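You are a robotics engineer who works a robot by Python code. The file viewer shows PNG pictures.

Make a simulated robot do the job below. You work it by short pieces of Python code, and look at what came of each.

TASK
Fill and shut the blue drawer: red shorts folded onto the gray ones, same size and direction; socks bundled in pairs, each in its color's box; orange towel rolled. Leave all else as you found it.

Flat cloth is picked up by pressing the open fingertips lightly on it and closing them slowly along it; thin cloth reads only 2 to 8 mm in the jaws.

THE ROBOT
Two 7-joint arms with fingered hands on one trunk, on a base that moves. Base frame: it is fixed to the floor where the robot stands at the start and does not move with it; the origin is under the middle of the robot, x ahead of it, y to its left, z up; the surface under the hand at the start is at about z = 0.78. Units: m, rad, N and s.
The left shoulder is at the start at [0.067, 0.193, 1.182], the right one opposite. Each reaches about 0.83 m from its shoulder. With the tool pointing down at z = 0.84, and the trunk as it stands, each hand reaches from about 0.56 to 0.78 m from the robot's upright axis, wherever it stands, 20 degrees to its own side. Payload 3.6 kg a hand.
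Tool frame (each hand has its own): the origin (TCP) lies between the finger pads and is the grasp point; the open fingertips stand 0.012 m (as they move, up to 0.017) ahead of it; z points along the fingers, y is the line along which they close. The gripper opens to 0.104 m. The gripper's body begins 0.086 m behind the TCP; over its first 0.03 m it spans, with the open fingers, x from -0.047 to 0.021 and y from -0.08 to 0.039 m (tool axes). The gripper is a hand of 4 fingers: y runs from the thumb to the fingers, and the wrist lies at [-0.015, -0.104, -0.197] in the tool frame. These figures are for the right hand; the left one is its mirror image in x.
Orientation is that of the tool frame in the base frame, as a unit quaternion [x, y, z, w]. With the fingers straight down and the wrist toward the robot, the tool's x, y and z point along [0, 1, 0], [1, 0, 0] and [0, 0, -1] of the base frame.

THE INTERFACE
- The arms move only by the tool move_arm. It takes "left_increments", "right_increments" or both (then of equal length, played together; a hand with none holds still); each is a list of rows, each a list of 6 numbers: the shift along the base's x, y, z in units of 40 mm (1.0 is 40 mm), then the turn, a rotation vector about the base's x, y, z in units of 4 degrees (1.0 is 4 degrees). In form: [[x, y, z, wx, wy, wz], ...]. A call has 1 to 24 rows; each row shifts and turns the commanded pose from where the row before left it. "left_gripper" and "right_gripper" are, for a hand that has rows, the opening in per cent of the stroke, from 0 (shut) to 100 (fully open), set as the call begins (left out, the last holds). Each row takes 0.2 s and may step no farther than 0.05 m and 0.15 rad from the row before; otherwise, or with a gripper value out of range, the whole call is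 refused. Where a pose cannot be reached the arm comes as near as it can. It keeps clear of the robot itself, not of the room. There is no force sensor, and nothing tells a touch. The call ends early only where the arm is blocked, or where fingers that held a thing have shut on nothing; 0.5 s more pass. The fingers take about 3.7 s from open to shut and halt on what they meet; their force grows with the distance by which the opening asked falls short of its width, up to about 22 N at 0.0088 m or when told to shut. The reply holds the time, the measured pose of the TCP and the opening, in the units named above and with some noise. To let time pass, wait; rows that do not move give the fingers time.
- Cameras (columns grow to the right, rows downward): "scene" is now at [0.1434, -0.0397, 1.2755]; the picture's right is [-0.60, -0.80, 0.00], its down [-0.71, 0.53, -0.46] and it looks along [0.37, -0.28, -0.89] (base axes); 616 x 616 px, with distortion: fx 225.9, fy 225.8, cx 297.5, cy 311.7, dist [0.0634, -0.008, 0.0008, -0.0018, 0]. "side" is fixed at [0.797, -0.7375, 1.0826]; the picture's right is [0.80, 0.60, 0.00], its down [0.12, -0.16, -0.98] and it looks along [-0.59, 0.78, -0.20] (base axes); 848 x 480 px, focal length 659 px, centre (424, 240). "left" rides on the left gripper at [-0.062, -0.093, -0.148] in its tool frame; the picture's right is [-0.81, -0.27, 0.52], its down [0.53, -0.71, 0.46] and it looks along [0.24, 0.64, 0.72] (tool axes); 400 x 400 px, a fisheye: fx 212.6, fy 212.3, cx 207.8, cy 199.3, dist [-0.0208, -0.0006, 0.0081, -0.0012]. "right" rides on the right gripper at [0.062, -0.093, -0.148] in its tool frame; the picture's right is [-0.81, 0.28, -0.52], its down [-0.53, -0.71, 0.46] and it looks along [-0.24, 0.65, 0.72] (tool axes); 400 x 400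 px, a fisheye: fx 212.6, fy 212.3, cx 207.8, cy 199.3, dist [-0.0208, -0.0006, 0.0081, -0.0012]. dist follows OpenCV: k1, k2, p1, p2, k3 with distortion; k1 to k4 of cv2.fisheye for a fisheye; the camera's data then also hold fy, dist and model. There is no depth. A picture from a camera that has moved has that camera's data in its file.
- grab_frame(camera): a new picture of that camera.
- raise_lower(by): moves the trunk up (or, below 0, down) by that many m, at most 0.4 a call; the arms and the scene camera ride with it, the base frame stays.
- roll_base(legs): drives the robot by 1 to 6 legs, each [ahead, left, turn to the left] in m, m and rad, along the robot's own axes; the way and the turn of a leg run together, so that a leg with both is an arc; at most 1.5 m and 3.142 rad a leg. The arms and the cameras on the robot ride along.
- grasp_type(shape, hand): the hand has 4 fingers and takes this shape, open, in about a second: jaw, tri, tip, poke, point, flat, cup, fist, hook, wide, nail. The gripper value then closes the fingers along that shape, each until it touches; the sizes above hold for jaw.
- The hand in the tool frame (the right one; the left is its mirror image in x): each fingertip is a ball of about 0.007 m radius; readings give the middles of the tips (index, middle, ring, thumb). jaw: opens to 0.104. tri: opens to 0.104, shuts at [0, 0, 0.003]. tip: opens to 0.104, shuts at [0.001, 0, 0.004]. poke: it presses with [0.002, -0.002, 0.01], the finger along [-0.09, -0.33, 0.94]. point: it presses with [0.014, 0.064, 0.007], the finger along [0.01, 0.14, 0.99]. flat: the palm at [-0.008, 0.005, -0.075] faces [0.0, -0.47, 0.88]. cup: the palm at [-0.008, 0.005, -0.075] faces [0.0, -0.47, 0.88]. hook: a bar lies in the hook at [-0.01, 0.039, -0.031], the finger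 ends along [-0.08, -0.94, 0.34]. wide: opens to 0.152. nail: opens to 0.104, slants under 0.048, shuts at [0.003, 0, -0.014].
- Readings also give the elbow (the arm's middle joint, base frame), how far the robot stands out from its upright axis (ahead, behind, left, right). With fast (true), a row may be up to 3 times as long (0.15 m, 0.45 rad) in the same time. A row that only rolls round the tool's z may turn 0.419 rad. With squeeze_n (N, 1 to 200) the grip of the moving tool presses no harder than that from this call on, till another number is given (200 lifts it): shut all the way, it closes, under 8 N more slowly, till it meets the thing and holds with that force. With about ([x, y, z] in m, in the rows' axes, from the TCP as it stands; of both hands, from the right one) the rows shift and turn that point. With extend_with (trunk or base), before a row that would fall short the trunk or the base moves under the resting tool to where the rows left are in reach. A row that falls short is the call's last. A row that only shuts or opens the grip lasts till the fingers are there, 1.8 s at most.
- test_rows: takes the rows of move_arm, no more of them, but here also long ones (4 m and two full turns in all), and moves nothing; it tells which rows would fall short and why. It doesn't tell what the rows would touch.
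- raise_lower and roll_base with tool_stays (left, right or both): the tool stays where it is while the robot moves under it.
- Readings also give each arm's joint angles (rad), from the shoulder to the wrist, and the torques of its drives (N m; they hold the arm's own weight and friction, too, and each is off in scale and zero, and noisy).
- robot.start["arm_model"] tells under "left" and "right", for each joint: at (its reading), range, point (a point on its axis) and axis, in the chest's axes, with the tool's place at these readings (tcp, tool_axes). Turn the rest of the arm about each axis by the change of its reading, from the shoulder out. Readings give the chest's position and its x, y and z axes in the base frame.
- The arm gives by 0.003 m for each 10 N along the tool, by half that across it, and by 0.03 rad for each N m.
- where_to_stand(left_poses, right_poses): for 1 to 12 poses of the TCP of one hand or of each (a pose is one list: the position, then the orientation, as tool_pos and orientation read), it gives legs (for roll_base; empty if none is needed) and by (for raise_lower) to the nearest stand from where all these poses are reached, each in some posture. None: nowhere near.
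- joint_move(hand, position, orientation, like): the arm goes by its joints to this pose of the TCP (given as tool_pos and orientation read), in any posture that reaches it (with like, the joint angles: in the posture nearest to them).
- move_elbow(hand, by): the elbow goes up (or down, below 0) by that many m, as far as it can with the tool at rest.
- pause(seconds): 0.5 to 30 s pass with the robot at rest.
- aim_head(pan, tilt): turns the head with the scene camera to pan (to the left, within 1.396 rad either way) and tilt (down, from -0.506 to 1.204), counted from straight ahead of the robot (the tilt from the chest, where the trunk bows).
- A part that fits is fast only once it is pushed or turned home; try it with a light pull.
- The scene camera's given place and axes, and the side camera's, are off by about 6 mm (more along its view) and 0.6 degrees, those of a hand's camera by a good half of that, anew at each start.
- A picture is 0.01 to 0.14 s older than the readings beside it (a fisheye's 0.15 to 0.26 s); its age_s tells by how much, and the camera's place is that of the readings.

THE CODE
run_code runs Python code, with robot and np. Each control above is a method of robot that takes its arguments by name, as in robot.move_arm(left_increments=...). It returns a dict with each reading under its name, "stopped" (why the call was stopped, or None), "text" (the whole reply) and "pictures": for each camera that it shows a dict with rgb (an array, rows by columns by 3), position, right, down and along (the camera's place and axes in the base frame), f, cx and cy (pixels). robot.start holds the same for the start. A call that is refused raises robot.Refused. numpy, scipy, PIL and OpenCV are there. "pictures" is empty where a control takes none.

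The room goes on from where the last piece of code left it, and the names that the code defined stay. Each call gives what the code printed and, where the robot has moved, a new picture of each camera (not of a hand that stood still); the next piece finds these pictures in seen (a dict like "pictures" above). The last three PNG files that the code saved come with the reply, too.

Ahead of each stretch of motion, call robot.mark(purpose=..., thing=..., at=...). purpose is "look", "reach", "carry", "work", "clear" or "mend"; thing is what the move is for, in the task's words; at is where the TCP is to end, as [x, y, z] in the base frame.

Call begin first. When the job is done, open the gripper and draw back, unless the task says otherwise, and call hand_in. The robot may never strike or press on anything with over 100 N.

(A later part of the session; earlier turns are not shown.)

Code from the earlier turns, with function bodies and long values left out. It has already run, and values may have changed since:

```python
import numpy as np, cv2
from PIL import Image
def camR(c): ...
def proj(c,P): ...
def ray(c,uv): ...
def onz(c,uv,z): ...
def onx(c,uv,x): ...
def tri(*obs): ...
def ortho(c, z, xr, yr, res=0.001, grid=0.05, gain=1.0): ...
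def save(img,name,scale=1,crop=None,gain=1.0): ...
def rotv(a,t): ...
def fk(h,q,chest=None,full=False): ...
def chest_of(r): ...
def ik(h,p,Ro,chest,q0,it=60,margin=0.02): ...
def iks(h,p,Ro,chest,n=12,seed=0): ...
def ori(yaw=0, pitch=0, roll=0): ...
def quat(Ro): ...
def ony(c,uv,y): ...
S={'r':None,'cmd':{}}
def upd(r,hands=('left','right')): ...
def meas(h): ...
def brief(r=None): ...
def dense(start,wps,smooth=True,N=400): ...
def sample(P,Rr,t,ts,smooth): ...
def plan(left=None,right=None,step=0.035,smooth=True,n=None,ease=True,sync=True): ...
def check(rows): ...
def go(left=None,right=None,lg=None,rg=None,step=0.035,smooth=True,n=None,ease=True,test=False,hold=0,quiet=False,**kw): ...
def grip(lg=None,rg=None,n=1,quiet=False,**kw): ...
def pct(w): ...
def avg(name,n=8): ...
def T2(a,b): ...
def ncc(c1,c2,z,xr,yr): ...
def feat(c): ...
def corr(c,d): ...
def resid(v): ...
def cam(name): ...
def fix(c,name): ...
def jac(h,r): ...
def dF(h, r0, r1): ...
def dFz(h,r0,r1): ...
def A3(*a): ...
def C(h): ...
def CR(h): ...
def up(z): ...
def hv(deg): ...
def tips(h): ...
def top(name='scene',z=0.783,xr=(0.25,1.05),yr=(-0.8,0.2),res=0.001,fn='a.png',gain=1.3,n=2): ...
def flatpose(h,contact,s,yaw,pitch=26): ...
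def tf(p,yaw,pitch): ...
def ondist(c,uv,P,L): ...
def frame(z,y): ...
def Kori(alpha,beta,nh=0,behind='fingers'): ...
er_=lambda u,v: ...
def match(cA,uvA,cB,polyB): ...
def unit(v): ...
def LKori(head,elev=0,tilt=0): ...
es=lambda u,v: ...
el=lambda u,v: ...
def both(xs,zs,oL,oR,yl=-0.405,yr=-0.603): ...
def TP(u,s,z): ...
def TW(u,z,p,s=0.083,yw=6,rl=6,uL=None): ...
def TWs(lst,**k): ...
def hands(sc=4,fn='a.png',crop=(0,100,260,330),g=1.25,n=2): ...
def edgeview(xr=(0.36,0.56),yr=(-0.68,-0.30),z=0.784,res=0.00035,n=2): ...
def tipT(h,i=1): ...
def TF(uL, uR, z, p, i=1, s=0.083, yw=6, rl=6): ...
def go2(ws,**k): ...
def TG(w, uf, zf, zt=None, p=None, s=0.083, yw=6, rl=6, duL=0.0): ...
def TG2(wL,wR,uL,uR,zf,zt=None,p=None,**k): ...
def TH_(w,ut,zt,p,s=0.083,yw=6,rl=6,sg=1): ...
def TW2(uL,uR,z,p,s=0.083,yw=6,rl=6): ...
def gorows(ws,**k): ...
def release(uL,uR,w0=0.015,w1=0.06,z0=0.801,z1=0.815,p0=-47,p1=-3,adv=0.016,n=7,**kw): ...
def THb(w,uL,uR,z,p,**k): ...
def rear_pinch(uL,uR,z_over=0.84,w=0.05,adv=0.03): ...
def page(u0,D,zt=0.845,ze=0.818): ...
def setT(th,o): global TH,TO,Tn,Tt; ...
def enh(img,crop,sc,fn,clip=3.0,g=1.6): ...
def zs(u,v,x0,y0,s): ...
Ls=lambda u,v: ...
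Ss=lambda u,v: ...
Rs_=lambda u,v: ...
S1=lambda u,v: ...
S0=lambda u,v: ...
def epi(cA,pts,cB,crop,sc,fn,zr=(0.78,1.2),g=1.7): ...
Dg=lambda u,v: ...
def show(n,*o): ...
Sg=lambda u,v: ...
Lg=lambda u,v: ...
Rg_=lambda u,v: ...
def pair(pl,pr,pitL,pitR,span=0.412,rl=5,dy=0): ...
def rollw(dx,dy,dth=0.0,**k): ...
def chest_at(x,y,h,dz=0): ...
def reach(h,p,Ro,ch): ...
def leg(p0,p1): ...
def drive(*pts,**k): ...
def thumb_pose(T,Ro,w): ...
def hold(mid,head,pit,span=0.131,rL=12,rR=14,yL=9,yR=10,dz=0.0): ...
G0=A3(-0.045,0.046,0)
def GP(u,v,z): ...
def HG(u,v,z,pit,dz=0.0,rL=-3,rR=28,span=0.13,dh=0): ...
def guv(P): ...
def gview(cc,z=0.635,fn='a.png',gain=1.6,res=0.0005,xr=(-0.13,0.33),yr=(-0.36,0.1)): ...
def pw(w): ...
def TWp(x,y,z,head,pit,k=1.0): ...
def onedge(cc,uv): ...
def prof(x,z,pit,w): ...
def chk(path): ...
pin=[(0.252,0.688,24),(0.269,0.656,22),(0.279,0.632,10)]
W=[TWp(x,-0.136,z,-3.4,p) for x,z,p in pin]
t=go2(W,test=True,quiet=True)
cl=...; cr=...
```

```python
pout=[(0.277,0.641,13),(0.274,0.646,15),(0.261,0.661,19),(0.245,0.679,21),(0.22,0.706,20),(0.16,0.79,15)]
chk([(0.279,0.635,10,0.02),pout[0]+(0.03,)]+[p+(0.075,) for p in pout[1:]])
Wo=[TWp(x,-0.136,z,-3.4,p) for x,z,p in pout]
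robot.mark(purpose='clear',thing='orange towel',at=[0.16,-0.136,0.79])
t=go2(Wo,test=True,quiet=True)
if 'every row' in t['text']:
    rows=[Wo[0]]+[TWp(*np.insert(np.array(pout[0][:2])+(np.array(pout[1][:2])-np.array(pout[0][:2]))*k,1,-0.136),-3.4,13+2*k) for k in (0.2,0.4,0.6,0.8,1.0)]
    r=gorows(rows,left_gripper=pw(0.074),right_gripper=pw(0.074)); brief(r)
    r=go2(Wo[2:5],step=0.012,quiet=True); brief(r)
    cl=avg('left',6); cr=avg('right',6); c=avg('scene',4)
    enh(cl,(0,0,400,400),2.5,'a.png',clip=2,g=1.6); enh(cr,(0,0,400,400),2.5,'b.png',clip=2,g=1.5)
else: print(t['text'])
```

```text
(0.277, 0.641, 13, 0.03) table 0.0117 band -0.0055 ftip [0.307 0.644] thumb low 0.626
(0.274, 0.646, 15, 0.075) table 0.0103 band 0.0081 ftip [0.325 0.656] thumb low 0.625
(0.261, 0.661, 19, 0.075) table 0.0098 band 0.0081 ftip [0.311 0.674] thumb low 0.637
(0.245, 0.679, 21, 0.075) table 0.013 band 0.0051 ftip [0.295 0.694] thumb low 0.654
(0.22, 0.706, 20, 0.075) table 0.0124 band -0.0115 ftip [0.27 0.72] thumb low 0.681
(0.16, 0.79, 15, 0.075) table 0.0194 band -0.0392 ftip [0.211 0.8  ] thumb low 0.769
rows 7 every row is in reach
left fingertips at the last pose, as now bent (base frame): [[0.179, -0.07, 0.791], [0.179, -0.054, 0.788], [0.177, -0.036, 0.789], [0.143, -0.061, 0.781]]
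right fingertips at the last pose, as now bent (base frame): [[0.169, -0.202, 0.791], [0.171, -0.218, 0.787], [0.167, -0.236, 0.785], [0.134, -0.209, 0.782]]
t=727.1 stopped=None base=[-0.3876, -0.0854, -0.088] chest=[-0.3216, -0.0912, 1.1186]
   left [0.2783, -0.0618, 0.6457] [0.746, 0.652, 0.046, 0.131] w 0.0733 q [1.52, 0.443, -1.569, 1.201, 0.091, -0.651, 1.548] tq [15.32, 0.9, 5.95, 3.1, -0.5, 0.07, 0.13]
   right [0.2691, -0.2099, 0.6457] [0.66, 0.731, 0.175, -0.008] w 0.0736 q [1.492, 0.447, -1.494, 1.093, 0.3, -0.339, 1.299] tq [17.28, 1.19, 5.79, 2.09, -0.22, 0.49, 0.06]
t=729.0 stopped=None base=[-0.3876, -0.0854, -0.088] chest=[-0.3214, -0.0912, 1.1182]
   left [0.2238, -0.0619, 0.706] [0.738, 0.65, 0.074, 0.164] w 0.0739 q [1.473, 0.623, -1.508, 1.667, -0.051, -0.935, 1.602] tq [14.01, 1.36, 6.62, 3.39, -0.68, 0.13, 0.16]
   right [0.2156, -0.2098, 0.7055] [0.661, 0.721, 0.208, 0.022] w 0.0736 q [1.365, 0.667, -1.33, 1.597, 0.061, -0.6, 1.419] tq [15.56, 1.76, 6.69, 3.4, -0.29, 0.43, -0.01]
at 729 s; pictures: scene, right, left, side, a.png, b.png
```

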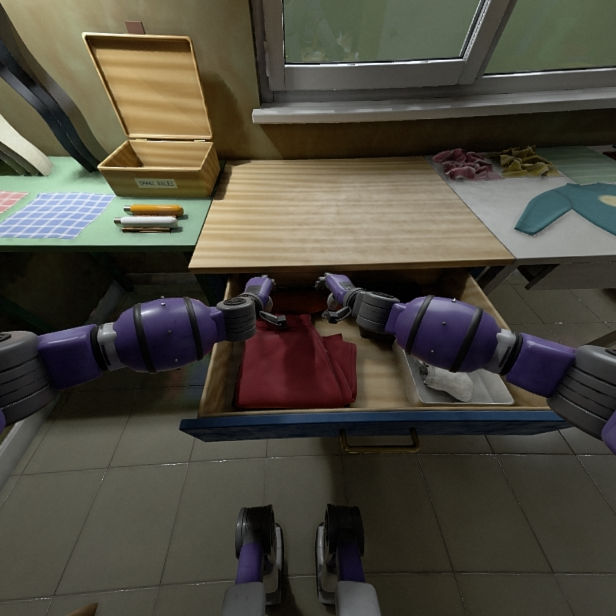

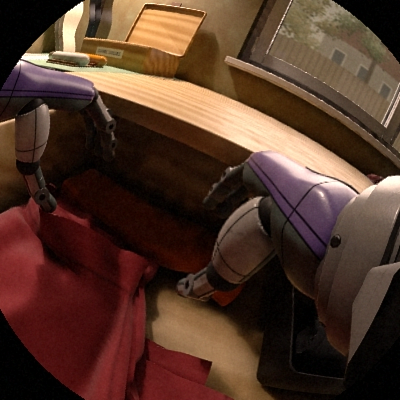

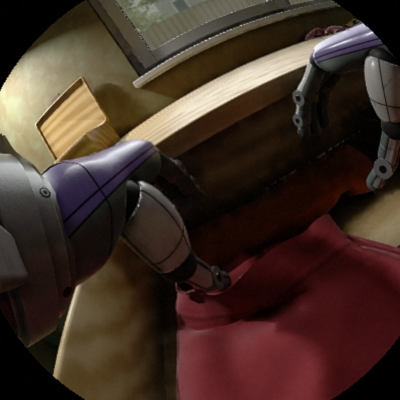

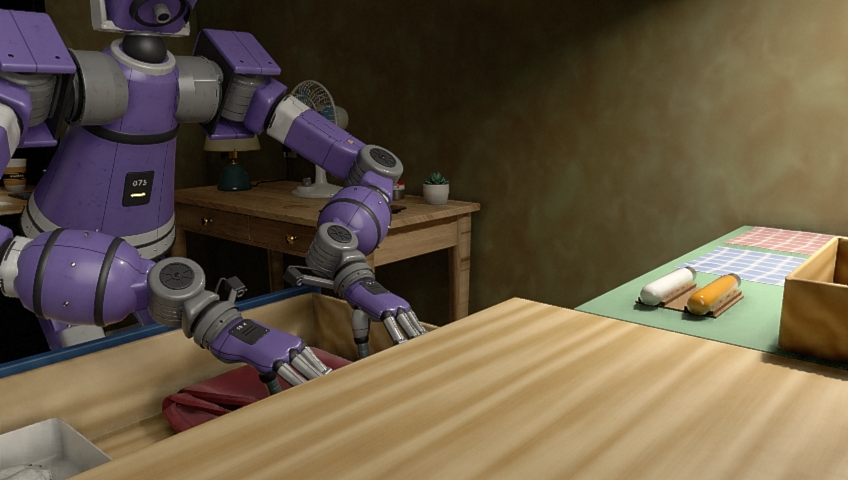

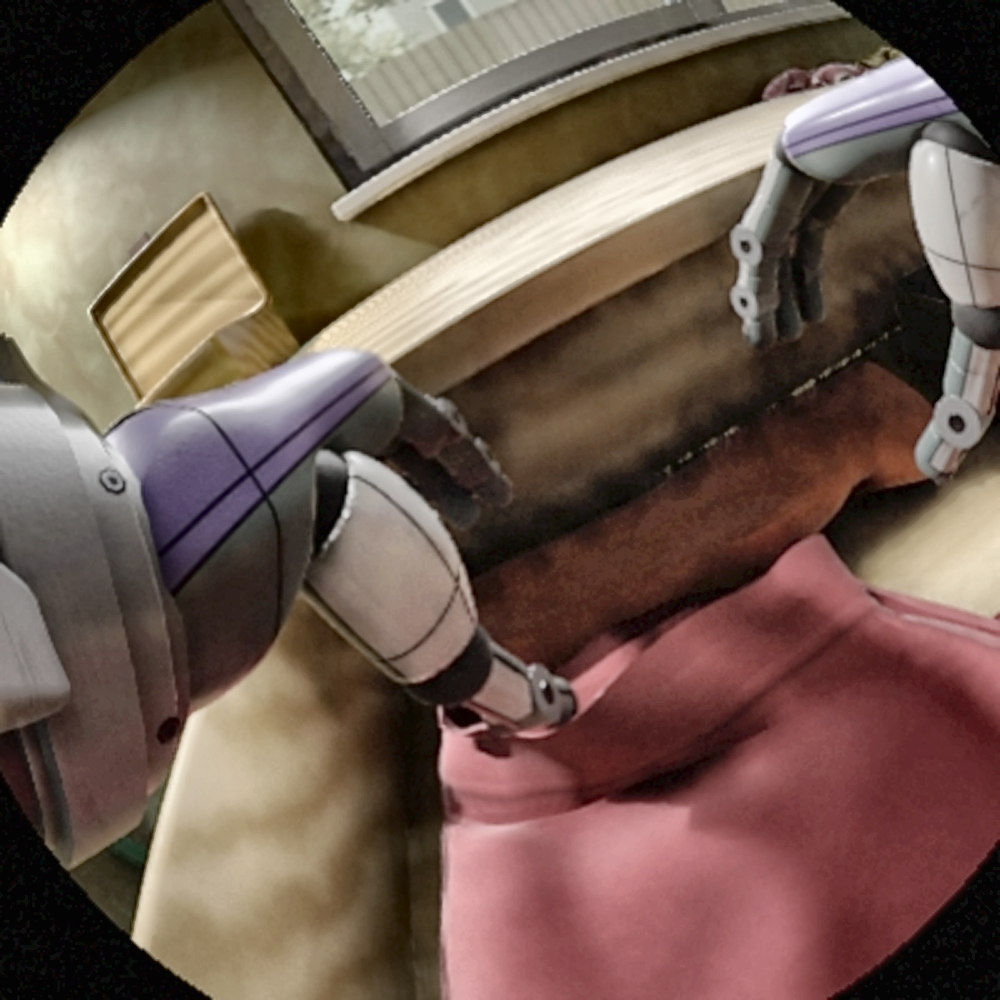

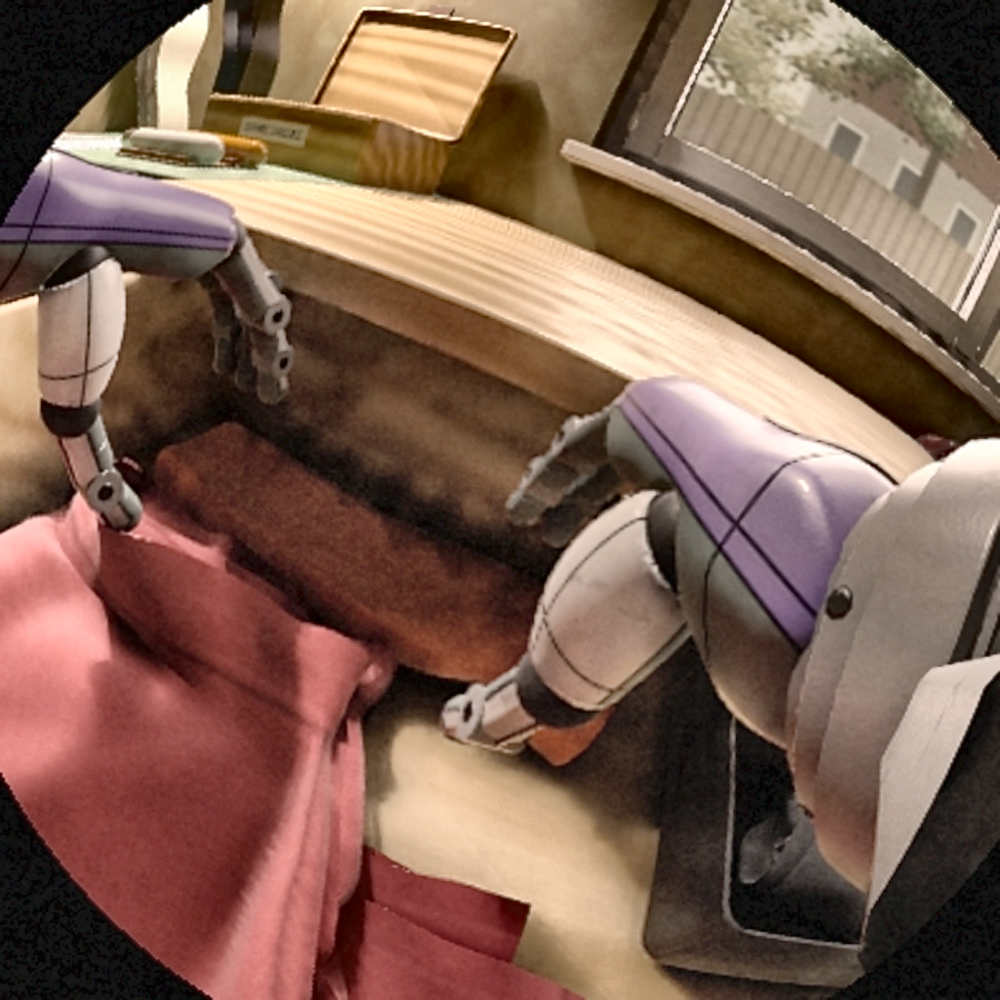

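```python
Wo=[TWp(0.224,-0.136,0.722,-3.4,19),TWp(0.222,-0.136,0.755,-3.4,16),TWp(0.20,-0.136,0.80,-3.4,14)]
chk([(0.22,0.706,20,0.075),(0.224,0.722,19,0.06),(0.222,0.755,16,0.045),(0.20,0.80,14,0.04)])
r=go2(Wo,step=0.012,lg=pw(0.038),rg=pw(0.038),quiet=True); brief(r)
cl=avg('left',6); cr=avg('right',6); c=avg('scene',4)
enh(cl,(120,120,400,400),3.5,'a.png',clip=2,g=1.7); enh(cr,(0,120,280,400),3.5,'b.png',clip=2,g=1.6)
```

```text
(0.224, 0.722, 19, 0.06) table 0.0194 band -0.0392 ftip [0.267 0.733] thumb low 0.7
(0.222, 0.755, 16, 0.045) table 0.0201 band -0.0583 ftip [0.259 0.761] thumb low 0.737
(0.2, 0.8, 14, 0.04) table 0.027 band -0.0951 ftip [0.234 0.804] thumb low 0.784
t=731.5 stopped=None base=[-0.3876, -0.0854, -0.088] chest=[-0.3214, -0.0913, 1.1179]
   left [0.2044, -0.0619, 0.7996] [0.747, 0.651, 0.04, 0.127] w 0.0397 q [1.686, 0.716, -1.492, 1.92, 0.321, -1.122, 1.443] tq [13.48, 1.47, 7.48, 2.78, -0.69, 0.27, 0.19]
   right [0.1953, -0.2104, 0.7996] [0.66, 0.731, 0.171, -0.011] w 0.0384 q [1.62, 0.792, -1.4, 1.864, 0.461, -0.815, 1.274] tq [14.71, 1.63, 7.79, 2.45, -0.37, 0.46, 0.01]
at 731 s; pictures: scene, right, left, side, a.png, b.png
```

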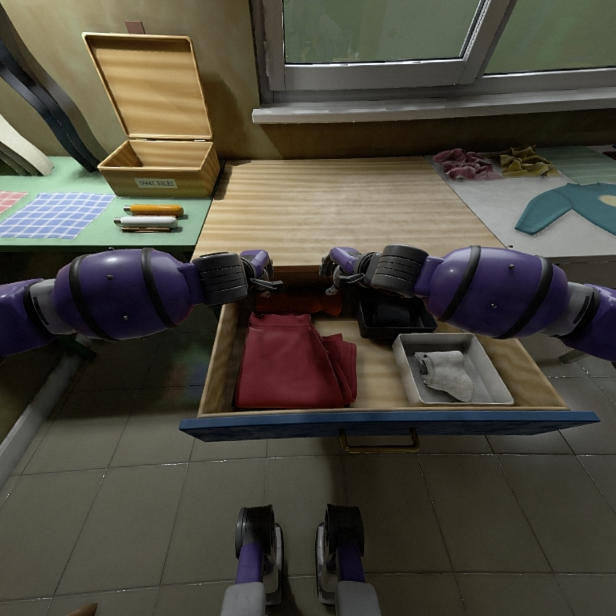

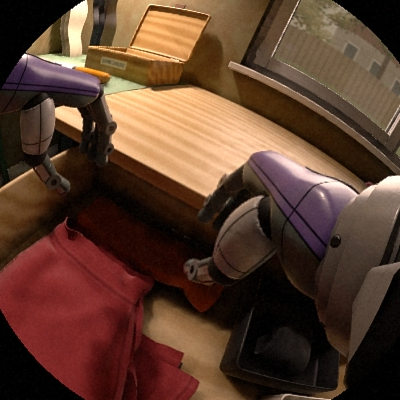

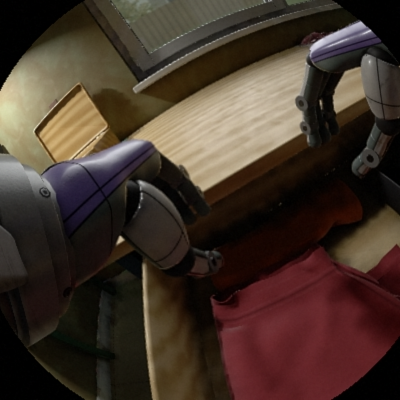

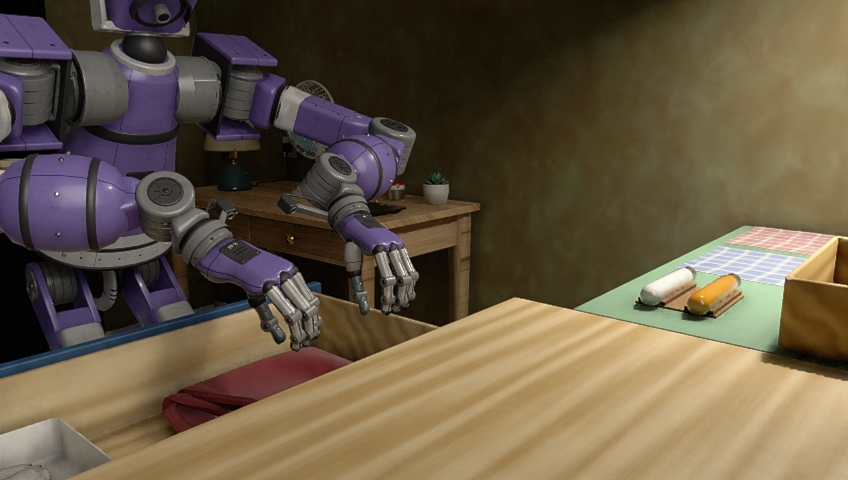

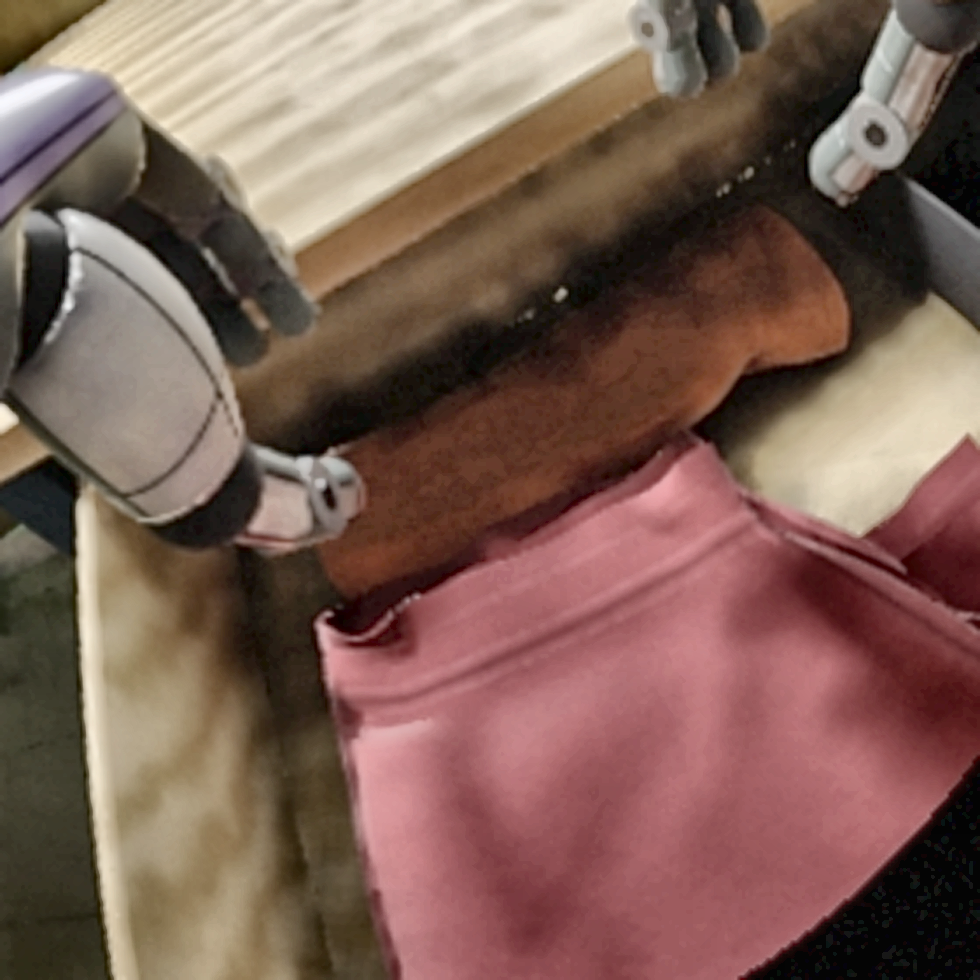

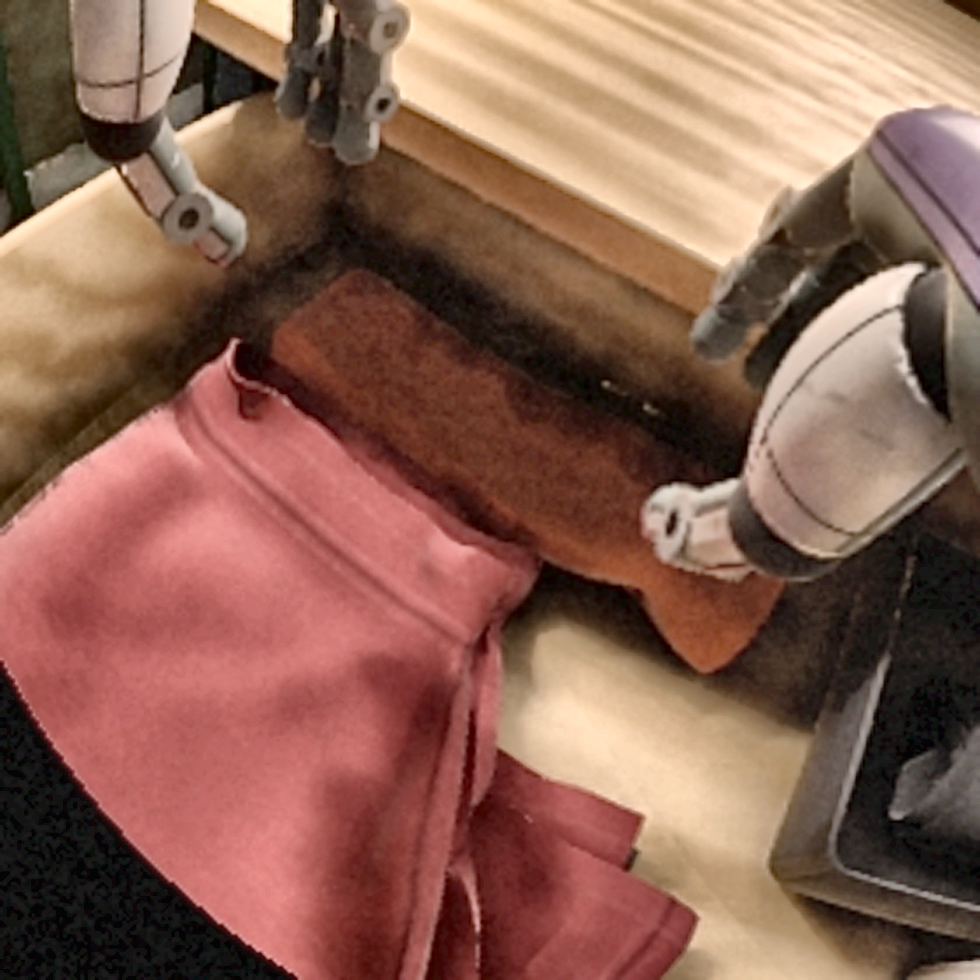

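```python
cl=avg('left',14); cr=avg('right',14); c=avg('scene',14)
def gam(im,g=1.9): return (255*(im/255.)**(1/g)).astype(np.uint8)
def og(cc,z,xr,yr,res):
    c2=dict(cc); c2['rgb']=gam(cc['rgb']); return ortho(c2,z,xr,yr,res,grid=0.05,gain=1.1)
A=og(cl,0.642,(0.15,0.40),(-0.36,0.08),0.00045); B=og(cr,0.642,(0.15,0.40),(-0.36,0.08),0.00045)
Image.fromarray(np.vstack([A,B])).save('a.png')
G0s=G0.copy(); G0=G0s+hv(-3.4)*0.012; gview(c,0.645,'b.png',gain=2.2,xr=(-0.1,0.36)); G0=G0s
enh(c,(340,270,540,420),5.5,'c.png',clip=3,g=1.9)
```

```text
at 731 s; pictures: a.png, b.png, c.png
```

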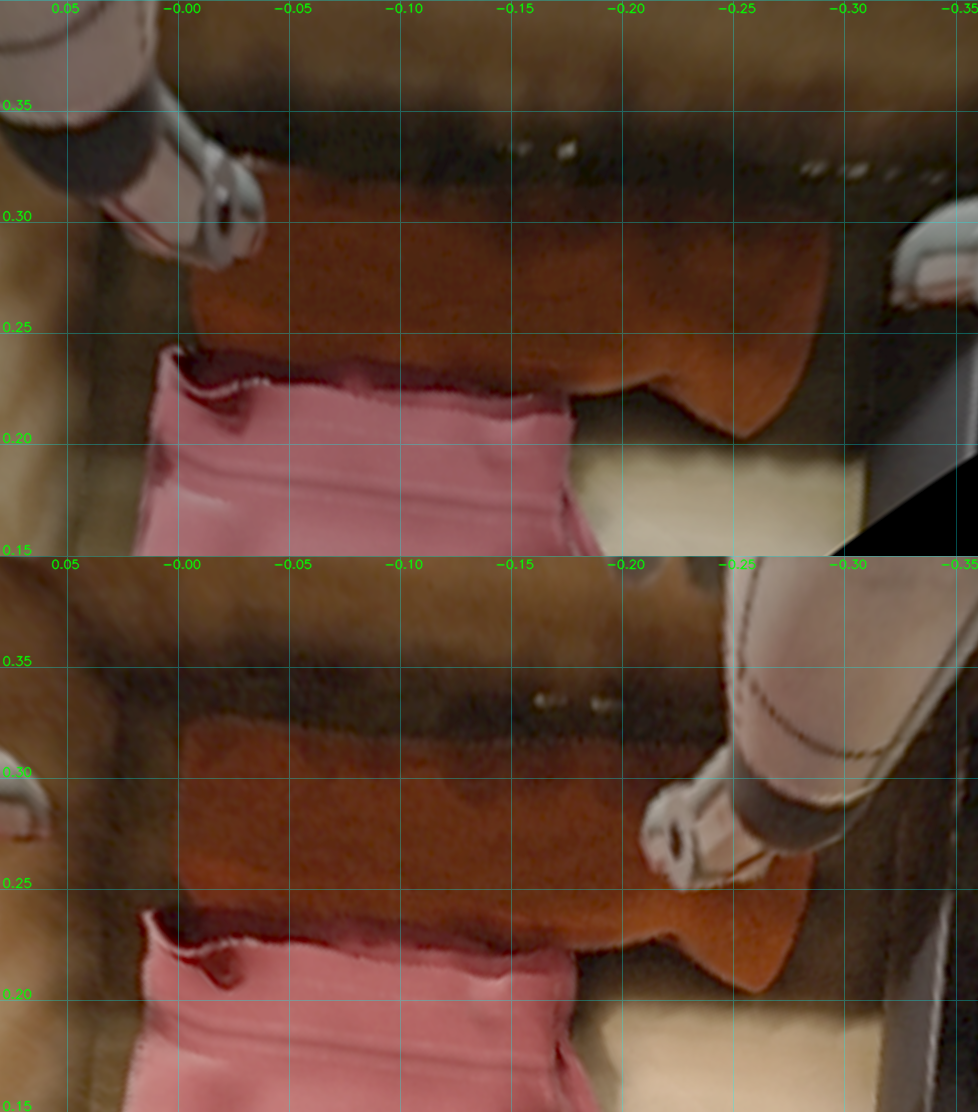

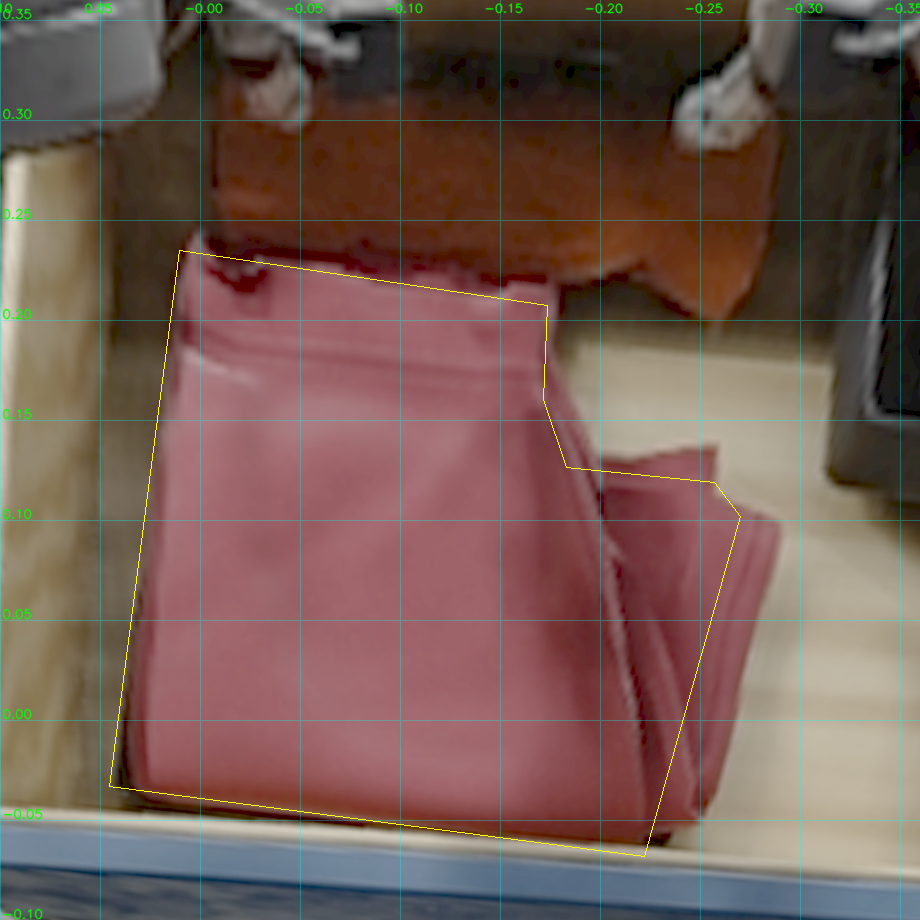

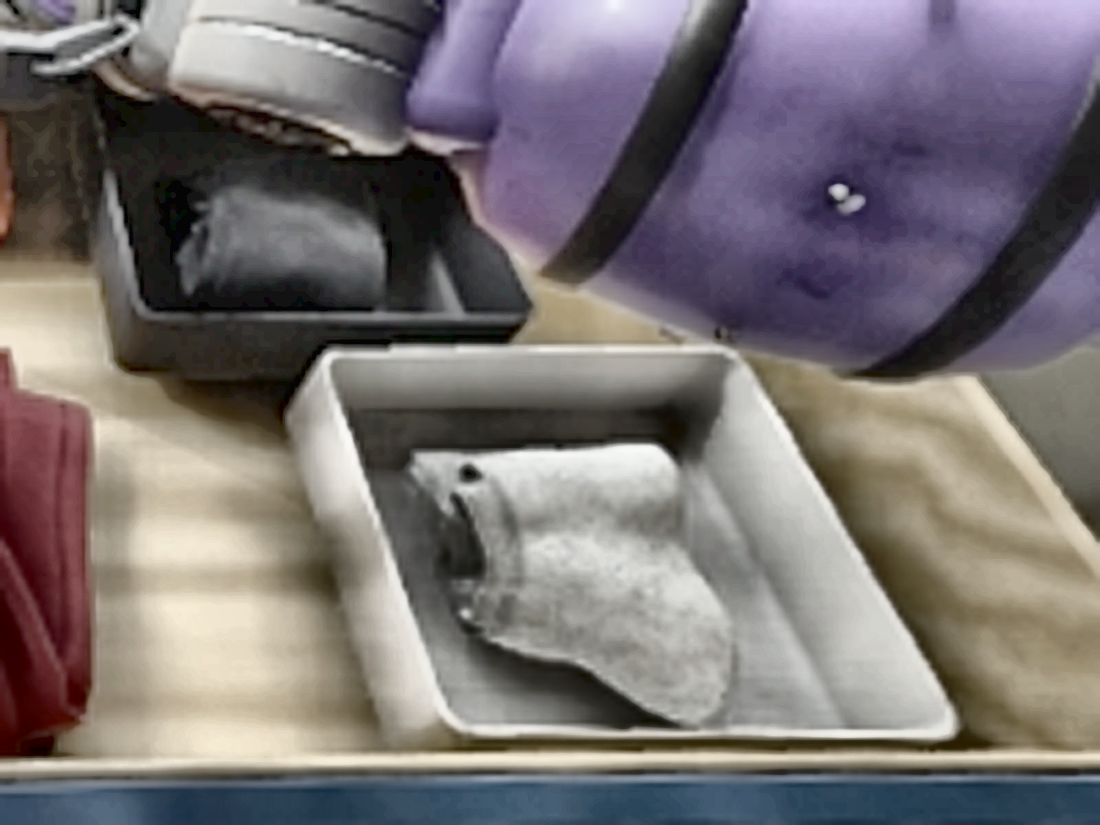

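```python
enh(c,(320,405,440,465),8,'a.png',clip=2,g=1.6)
for uv in [(345,450),(381,450),(417,450)]: print(onz(c,uv,0.686).round(3))
P0=A3(0.251,-0.2875,0.686); U=hv(-3.4); Rh=ori(-3,55); zh=Rh[:,2]
Ph=P0-U*0.393; print(Ph)
for (bx,by,bh) in [(-0.48,0.0,-5),(-0.49,0.02,-5),(-0.50,-0.02,-5),(-0.52,0.0,-8)]:
    ch=chest_at(bx,by,np.radians(bh)); print(bx,by,bh)
    for p in [Ph-zh*0.05+up(0.02),Ph,Ph+U*0.2,P0+U*0.012]:
        a=reach('right',p,Rh,ch); print('   ',p.round(3),a[0],a[2],a[1])
```

```text
[-0.149 -0.197  0.686]
[-0.155 -0.266  0.686]
[-0.16  -0.335  0.686]
[-0.14130825 -0.2641926   0.686     ]
-0.48 0.0 -5
    [-0.182 -0.262  0.735] 0.0 0.42 [ 0.57  1.17 -1.52  2.09 -1.59 -1.52  2.22]
    [-0.141 -0.264  0.686] 0.0 0.6 [ 0.58  1.04 -1.41  1.87 -1.56 -1.4   2.31]
    [ 0.058 -0.276  0.686] 0.0 0.66 [ 0.85  0.81 -1.13  1.53 -1.42 -0.92  2.34]
    [ 0.263 -0.288  0.686] 0.0084 0.02 [ 1.41  0.27 -1.47  0.4  -1.57 -0.71  2.98]
-0.49 0.02 -5
    [-0.182 -0.262  0.735] 0.0 0.44 [ 0.57  1.22 -1.49  2.07 -1.57 -1.49  2.29]
    [-0.141 -0.264  0.686] 0.0 0.63 [ 0.59  1.08 -1.38  1.85 -1.55 -1.37  2.37]
    [ 0.058 -0.276  0.686] 0.0 0.6 [ 0.84  0.81 -1.08  1.48 -1.46 -0.87  2.4 ]
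    [ 0.263 -0.288  0.686] 0.0192 0.02 [ 1.42  0.3  -1.46  0.41 -1.57 -0.68  2.98]
-0.5 -0.02 -5
    [-0.182 -0.262  0.735] 0.0 0.41 [ 0.6   1.12 -1.5   2.1  -1.55 -1.48  2.16]
    [-0.141 -0.264  0.686] 0.0 0.64 [ 0.62  0.99 -1.41  1.87 -1.52 -1.37  2.25]
    [ 0.058 -0.276  0.686] 0.0 0.71 [ 0.89  0.74 -1.13  1.49 -1.39 -0.9   2.29]
    [ 0.263 -0.288  0.686] 0.018 0.02 [ 1.44  0.19 -1.47  0.31 -1.57 -0.68  2.98]
-0.52 0.0 -8
    [-0.182 -0.262  0.735] 0.0 0.44 [ 0.64  1.13 -1.43  2.07 -1.52 -1.35  2.2 ]
    [-0.141 -0.264  0.686] 0.0 0.68 [ 0.65  0.98 -1.34  1.83 -1.52 -1.24  2.29]
    [ 0.058 -0.276  0.686] 0.0 0.64 [ 0.93  0.66 -1.06  1.37 -1.49 -0.77  2.36]
    [ 0.263 -0.288  0.686] 0.0422 0.02 [ 1.48  0.15 -1.49  0.29 -1.57 -0.62  2.98]
at 731 s; pictures: a.png
```

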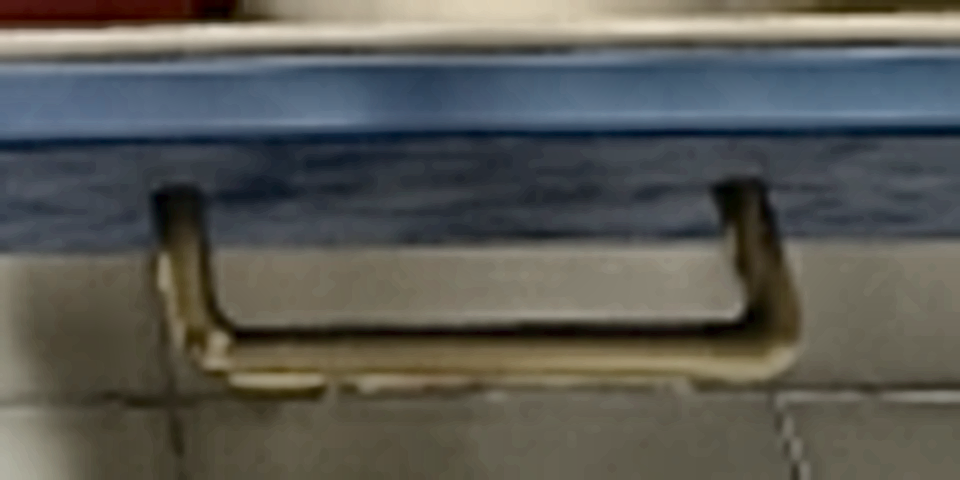

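```python
Rh2=ori(-3,50); zh2=Rh2[:,2]
Ph=A3(-0.148,-0.264,0.688)
ch=chest_at(-0.465,0.01,np.radians(-5))
for p,Ro in [(A3(0.05,-0.22,0.81),ori(2,36,6)),(A3(-0.08,-0.29,0.80),ori(-1,56,0)),(A3(-0.185,-0.27,0.775),ori(-3,55,0)),(Ph-zh2*0.05,Rh2),(Ph,Rh2),(P0+U*0.015,Rh2),(P0+U*0.015,ori(-3,45))]:
    a=reach('right',p,Ro,ch); print('   ',p.round(3),a[0],a[2],a[1])
robot.mark(purpose='reach',thing='blue drawer handle',at=list(Ph))
r=drive((-0.462,0.01,-5))
WR=[(A3(0.05,-0.22,0.81),ori(2,36,6)),(A3(-0.08,-0.29,0.802),ori(-1,56,0)),(A3(-0.182,-0.272,0.78),ori(-3,55,0)),(Ph-zh2*0.055,Rh2)]
WL=[(A3(0.10,0.07,0.83),ori(-6,16,-6)),(A3(0.06,0.13,0.86),ori(-4,18,-6)),(A3(0.03,0.18,0.875),ori(-2,20,-6)),(A3(0.02,0.20,0.88),ori(-2,20,-6))]
t=go(left=WL,right=WR,test=True,quiet=True); print(t['text'][:400])
```

```text
[ 0.05 -0.22  0.81] 0.0001 0.32 [ 1.2   1.14 -1.27  2.19 -0.43 -0.88  1.73]
    [-0.08 -0.29  0.8 ] 0.0 0.29 [ 0.74  1.37 -1.38  2.22 -1.4  -1.28  2.28]
    [-0.185 -0.27   0.775] 0.0 0.28 [ 0.57  1.32 -1.58  2.23 -1.62 -1.57  2.23]
    [-0.186 -0.262  0.72 ] 0.0 0.41 [ 0.55  1.21 -1.55  2.1  -1.55 -1.5   2.25]
    [-0.148 -0.264  0.688] 0.0 0.55 [ 0.58  1.13 -1.46  1.97 -1.5  -1.4   2.3 ]
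    [ 0.266 -0.288  0.686] 0.0001 0.12 [ 1.29  0.34 -0.97  0.58 -1.93 -0.49  2.88]
    [ 0.266 -0.288  0.686] 0.0001 0.33 [ 1.25  0.36 -0.83  0.7  -1.83 -0.32  2.67]
t=733.2 stopped=None base=[-0.4546, 0.007, -0.083] chest=[-0.395, 0.0045, 1.1179]
   left [0.1305, 0.0343, 0.7999] [0.747, 0.652, 0.04, 0.127] w 0.0397 q [1.686, 0.716, -1.492, 1.92, 0.323, -1.122, 1.443] tq [14.15, 1.14, 7.28, 3.07, -0.82, 0.22, 0.22]
   right [0.122, -0.1132, 0.7997] [0.66, 0.732, 0.171, -0.011] w 0.0384 q [1.62, 0.791, -1.4, 1.862, 0.461, -0.817, 1.274] tq [15.65, 1.78, 7.77, 2.34, -0.45, 0.5, 0.08]
rows 13 left hand would fall short: row 12 (row 12: joint 4 at its end (1 is at the shoulder); short by 0.013 m and 0.0 rad; the last pose is in reach with the trunk moved by 0.05 m; with extend_with the robot looks for a place from which the rows are in reach)
left fingertips at the last pose, as now bent (base frame): [[0.046, 0.194, 0.886], [0.046, 0.211, 0.885], [0.045, 0.227, 0.886], [-0.004, 0.2, 0.868]]
right fingertips at the last pose, as now bent (base frame): [[-0.17, -0.257, 0.741], [-0.171, -0.274, 0.741], [-0.174, -0.291, 0.744], [-0.205, -0.261, 0.701]]
left hand would fall short: row 12 (row 12: joint 4 at its end (1 is at the shoulder); short by 0.013 m and 0.0 rad; the last pose is in reach with the trunk moved by 0.05 m; with extend_with the robot looks for a place from which the rows are in reach)
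left fingertips at the last pose, as now bent (base frame): [[0.046, 0.194, 0.886], [0.046, 0.211, 0.885], [0.045, 0.227, 0.886], [-0.004, 0.2, 0.
at 733 s; pictures: scene, right, left, side
```

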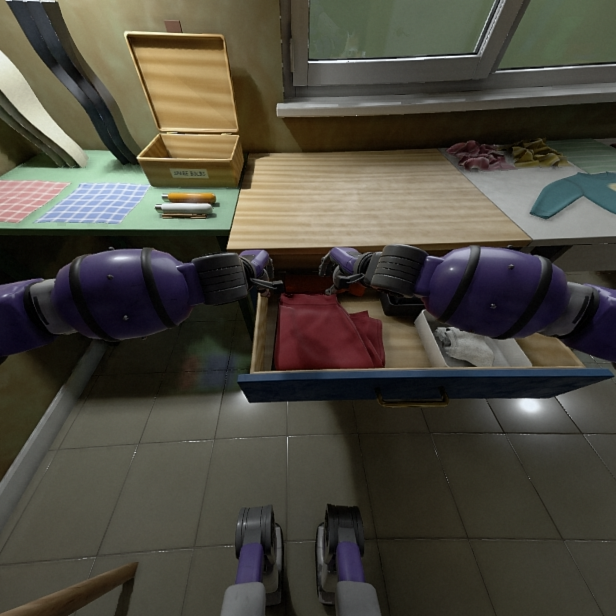

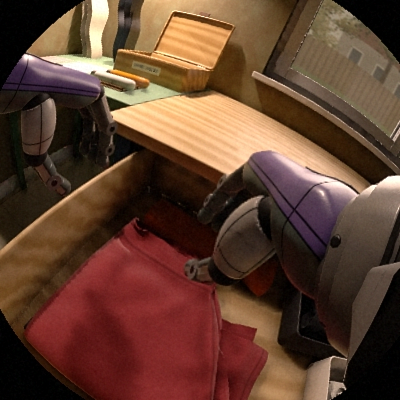

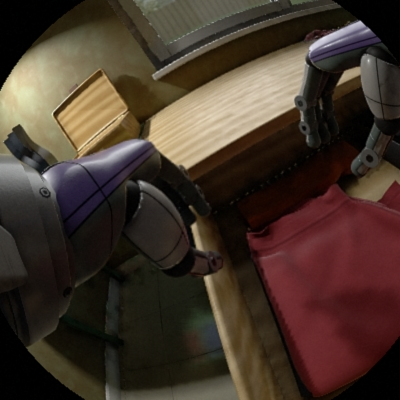

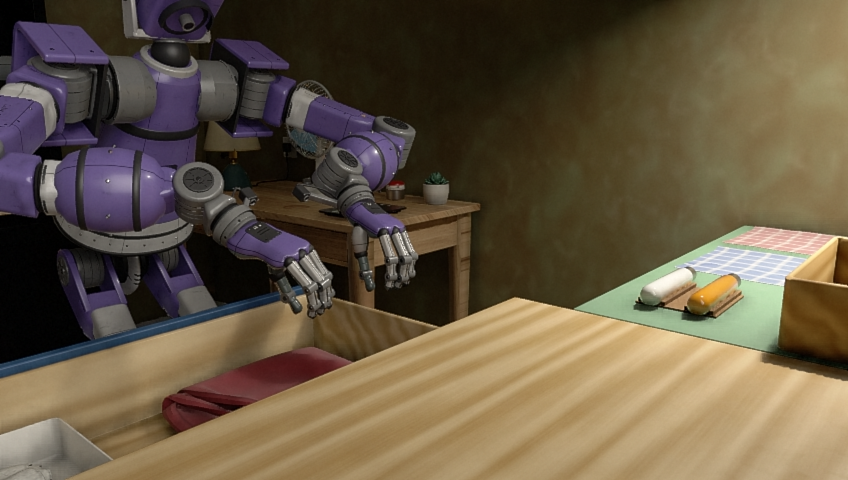

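```python
WL=[(A3(0.12,0.065,0.82),ori(-7,15,-6)),(A3(0.105,0.10,0.835),ori(-6,16,-6)),(A3(0.095,0.135,0.845),ori(-5,17,-6)),(A3(0.09,0.15,0.85),ori(-5,17,-6))]
t=go(left=WL,right=WR,test=True,quiet=True)
if 'every row' in t['text']:
    r=go(left=WL,right=WR,lg=pw(0.09),step=0.033,quiet=True); brief(r)
    cr=avg('right',6); c=avg('scene',6)
    enh(cr,(40,130,300,390),3.8,'a.png',clip=2,g=1.6); enh(c,(340,340,500,460),6,'b.png',clip=2,g=1.6)
else: print(t['text'])
```

```text
rows 13 every row is in reach
left fingertips at the last pose, as now bent (base frame): [[0.116, 0.142, 0.854], [0.117, 0.159, 0.854], [0.117, 0.175, 0.855], [0.065, 0.151, 0.839]]
right fingertips at the last pose, as now bent (base frame): [[-0.17, -0.257, 0.741], [-0.171, -0.274, 0.741], [-0.174, -0.291, 0.744], [-0.205, -0.261, 0.701]]
t=736.5 stopped=None base=[-0.4548, 0.0073, -0.083] chest=[-0.3951, 0.0045, 1.1179]
   left [0.0901, 0.1499, 0.8506] [0.723, 0.673, 0.061, 0.146] w 0.0883 q [1.693, 1.134, -1.447, 2.243, 0.339, -1.079, 1.459] tq [11.03, 2.61, 7.22, 2.59, -0.76, 0.14, 0.17]
   right [-0.1906, -0.2619, 0.7229] [0.656, 0.624, 0.293, 0.308] w 0.0384 q [0.51, 1.22, -1.536, 2.108, -1.58, -1.515, 2.253] tq [0.6, 6.39, 0.87, 3.99, -0.67, -0.64, 0.01]
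at 736 s; pictures: scene, right, left, side, a.png, b.png
```

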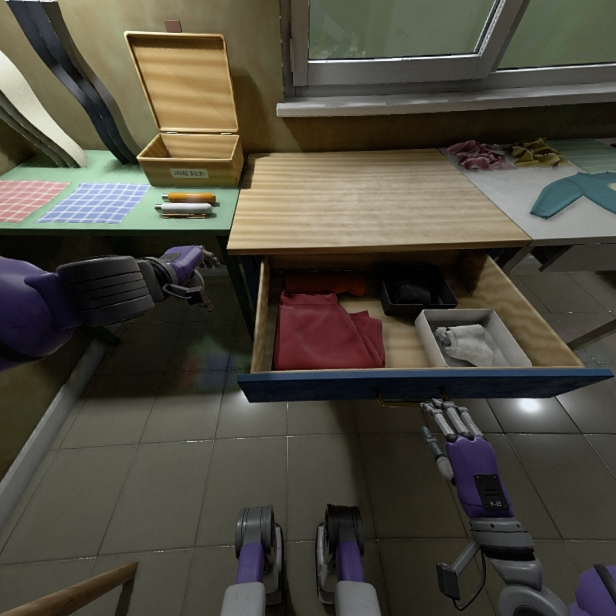

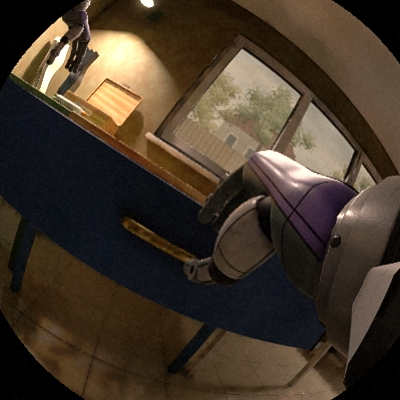

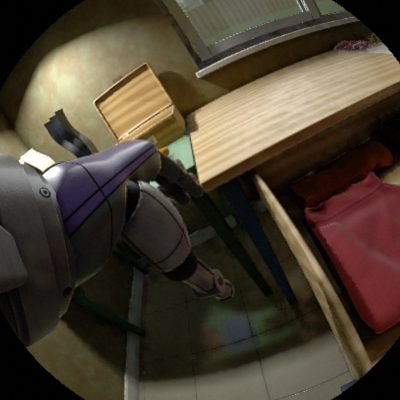

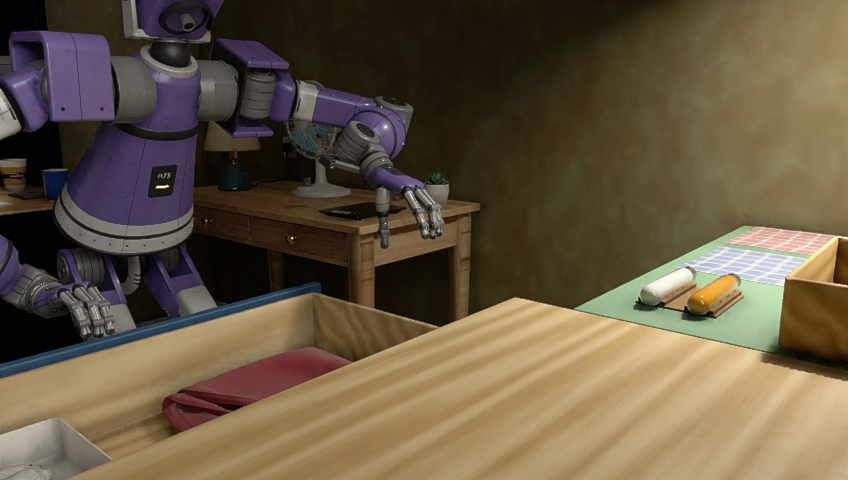

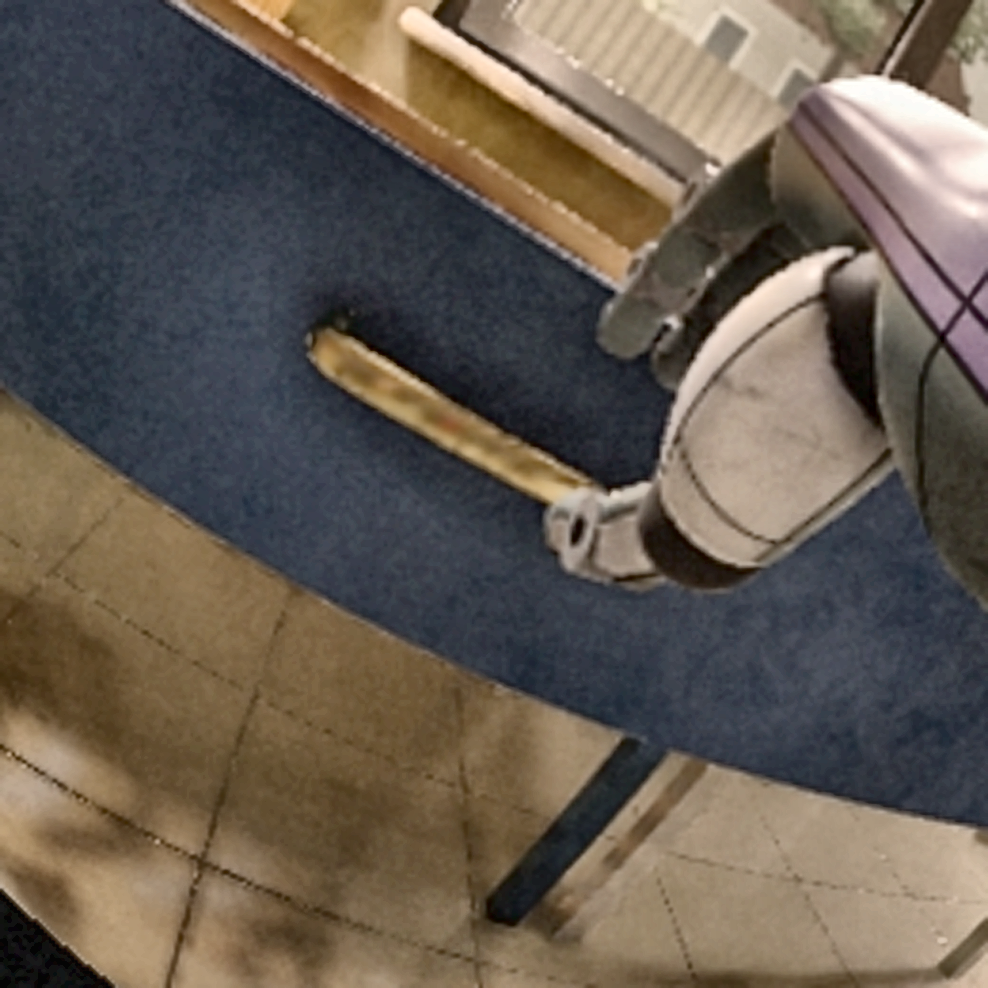

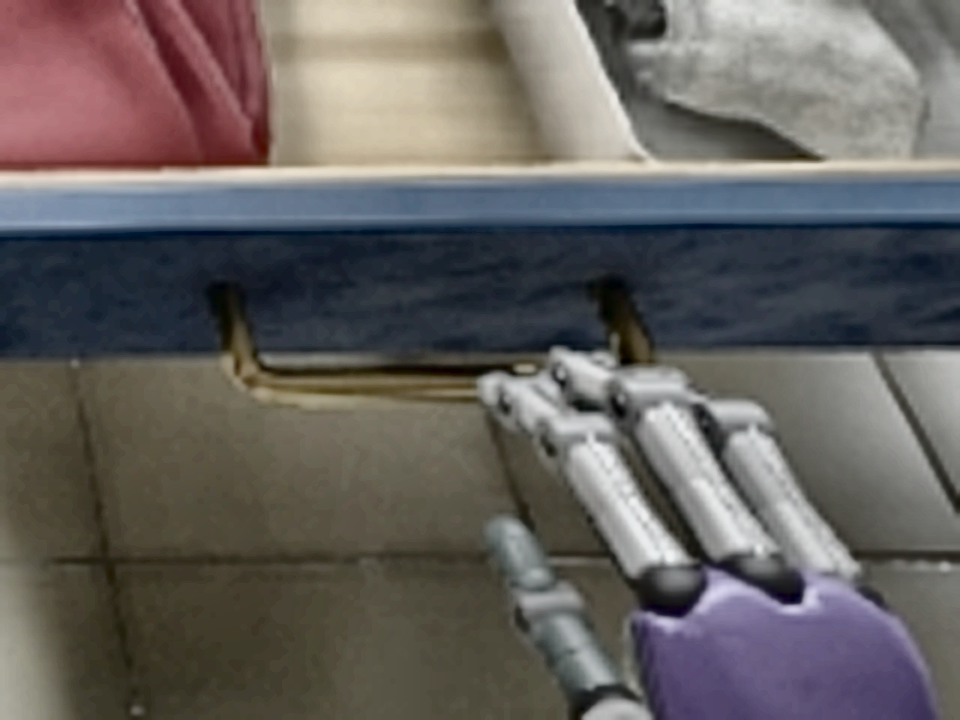

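```python
Lb=tri((cr,(40+328/3.8,130+350/3.8)),(c,(340+248/6,340+385/6))); print('bar left end',Lb)
Lf=tri((cr,(40+342/3.8,130+322/3.8)),(c,(340+226/6,340+292/6))); print('foot',Lf)
zb=Lb[0][2]
for uv in [(340+300/6,340+386/6),(340+460/6,340+383/6)]: print(onz(c,uv,zb).round(4))
print('foot R',onz(c,(340+606/6,340+288/6),zb).round(4),'foot L',onz(c,(340+226/6,340+292/6),zb).round(4))
p=np.array(cr['position']); 
for uv in [(40+450/3.8,130+422/3.8),(40+570/3.8,130+490/3.8)]:
    d=onz(cr,uv,0.6)-p
    for X in (-0.155,-0.145): print(X,(p+d*(X-p[0])/d[0]).round(4))
```

```text
bar left end (array([-0.1485, -0.1964,  0.6927]), [0.0, 0.0])
foot (array([-0.1165, -0.1975,  0.6945]), [0.0009, 0.0009])
[-0.1503 -0.2148  0.6927]
[-0.1536 -0.2715  0.6927]
foot R [-0.1252 -0.3386  0.6927] foot L [-0.1157 -0.1992  0.6927]
-0.155 [-0.155  -0.2347  0.6941]
-0.145 [-0.145  -0.2368  0.6914]
-0.155 [-0.155  -0.2748  0.6931]
-0.145 [-0.145  -0.2789  0.6904]
at 736 s; pictures: none, as the robot has not moved
```

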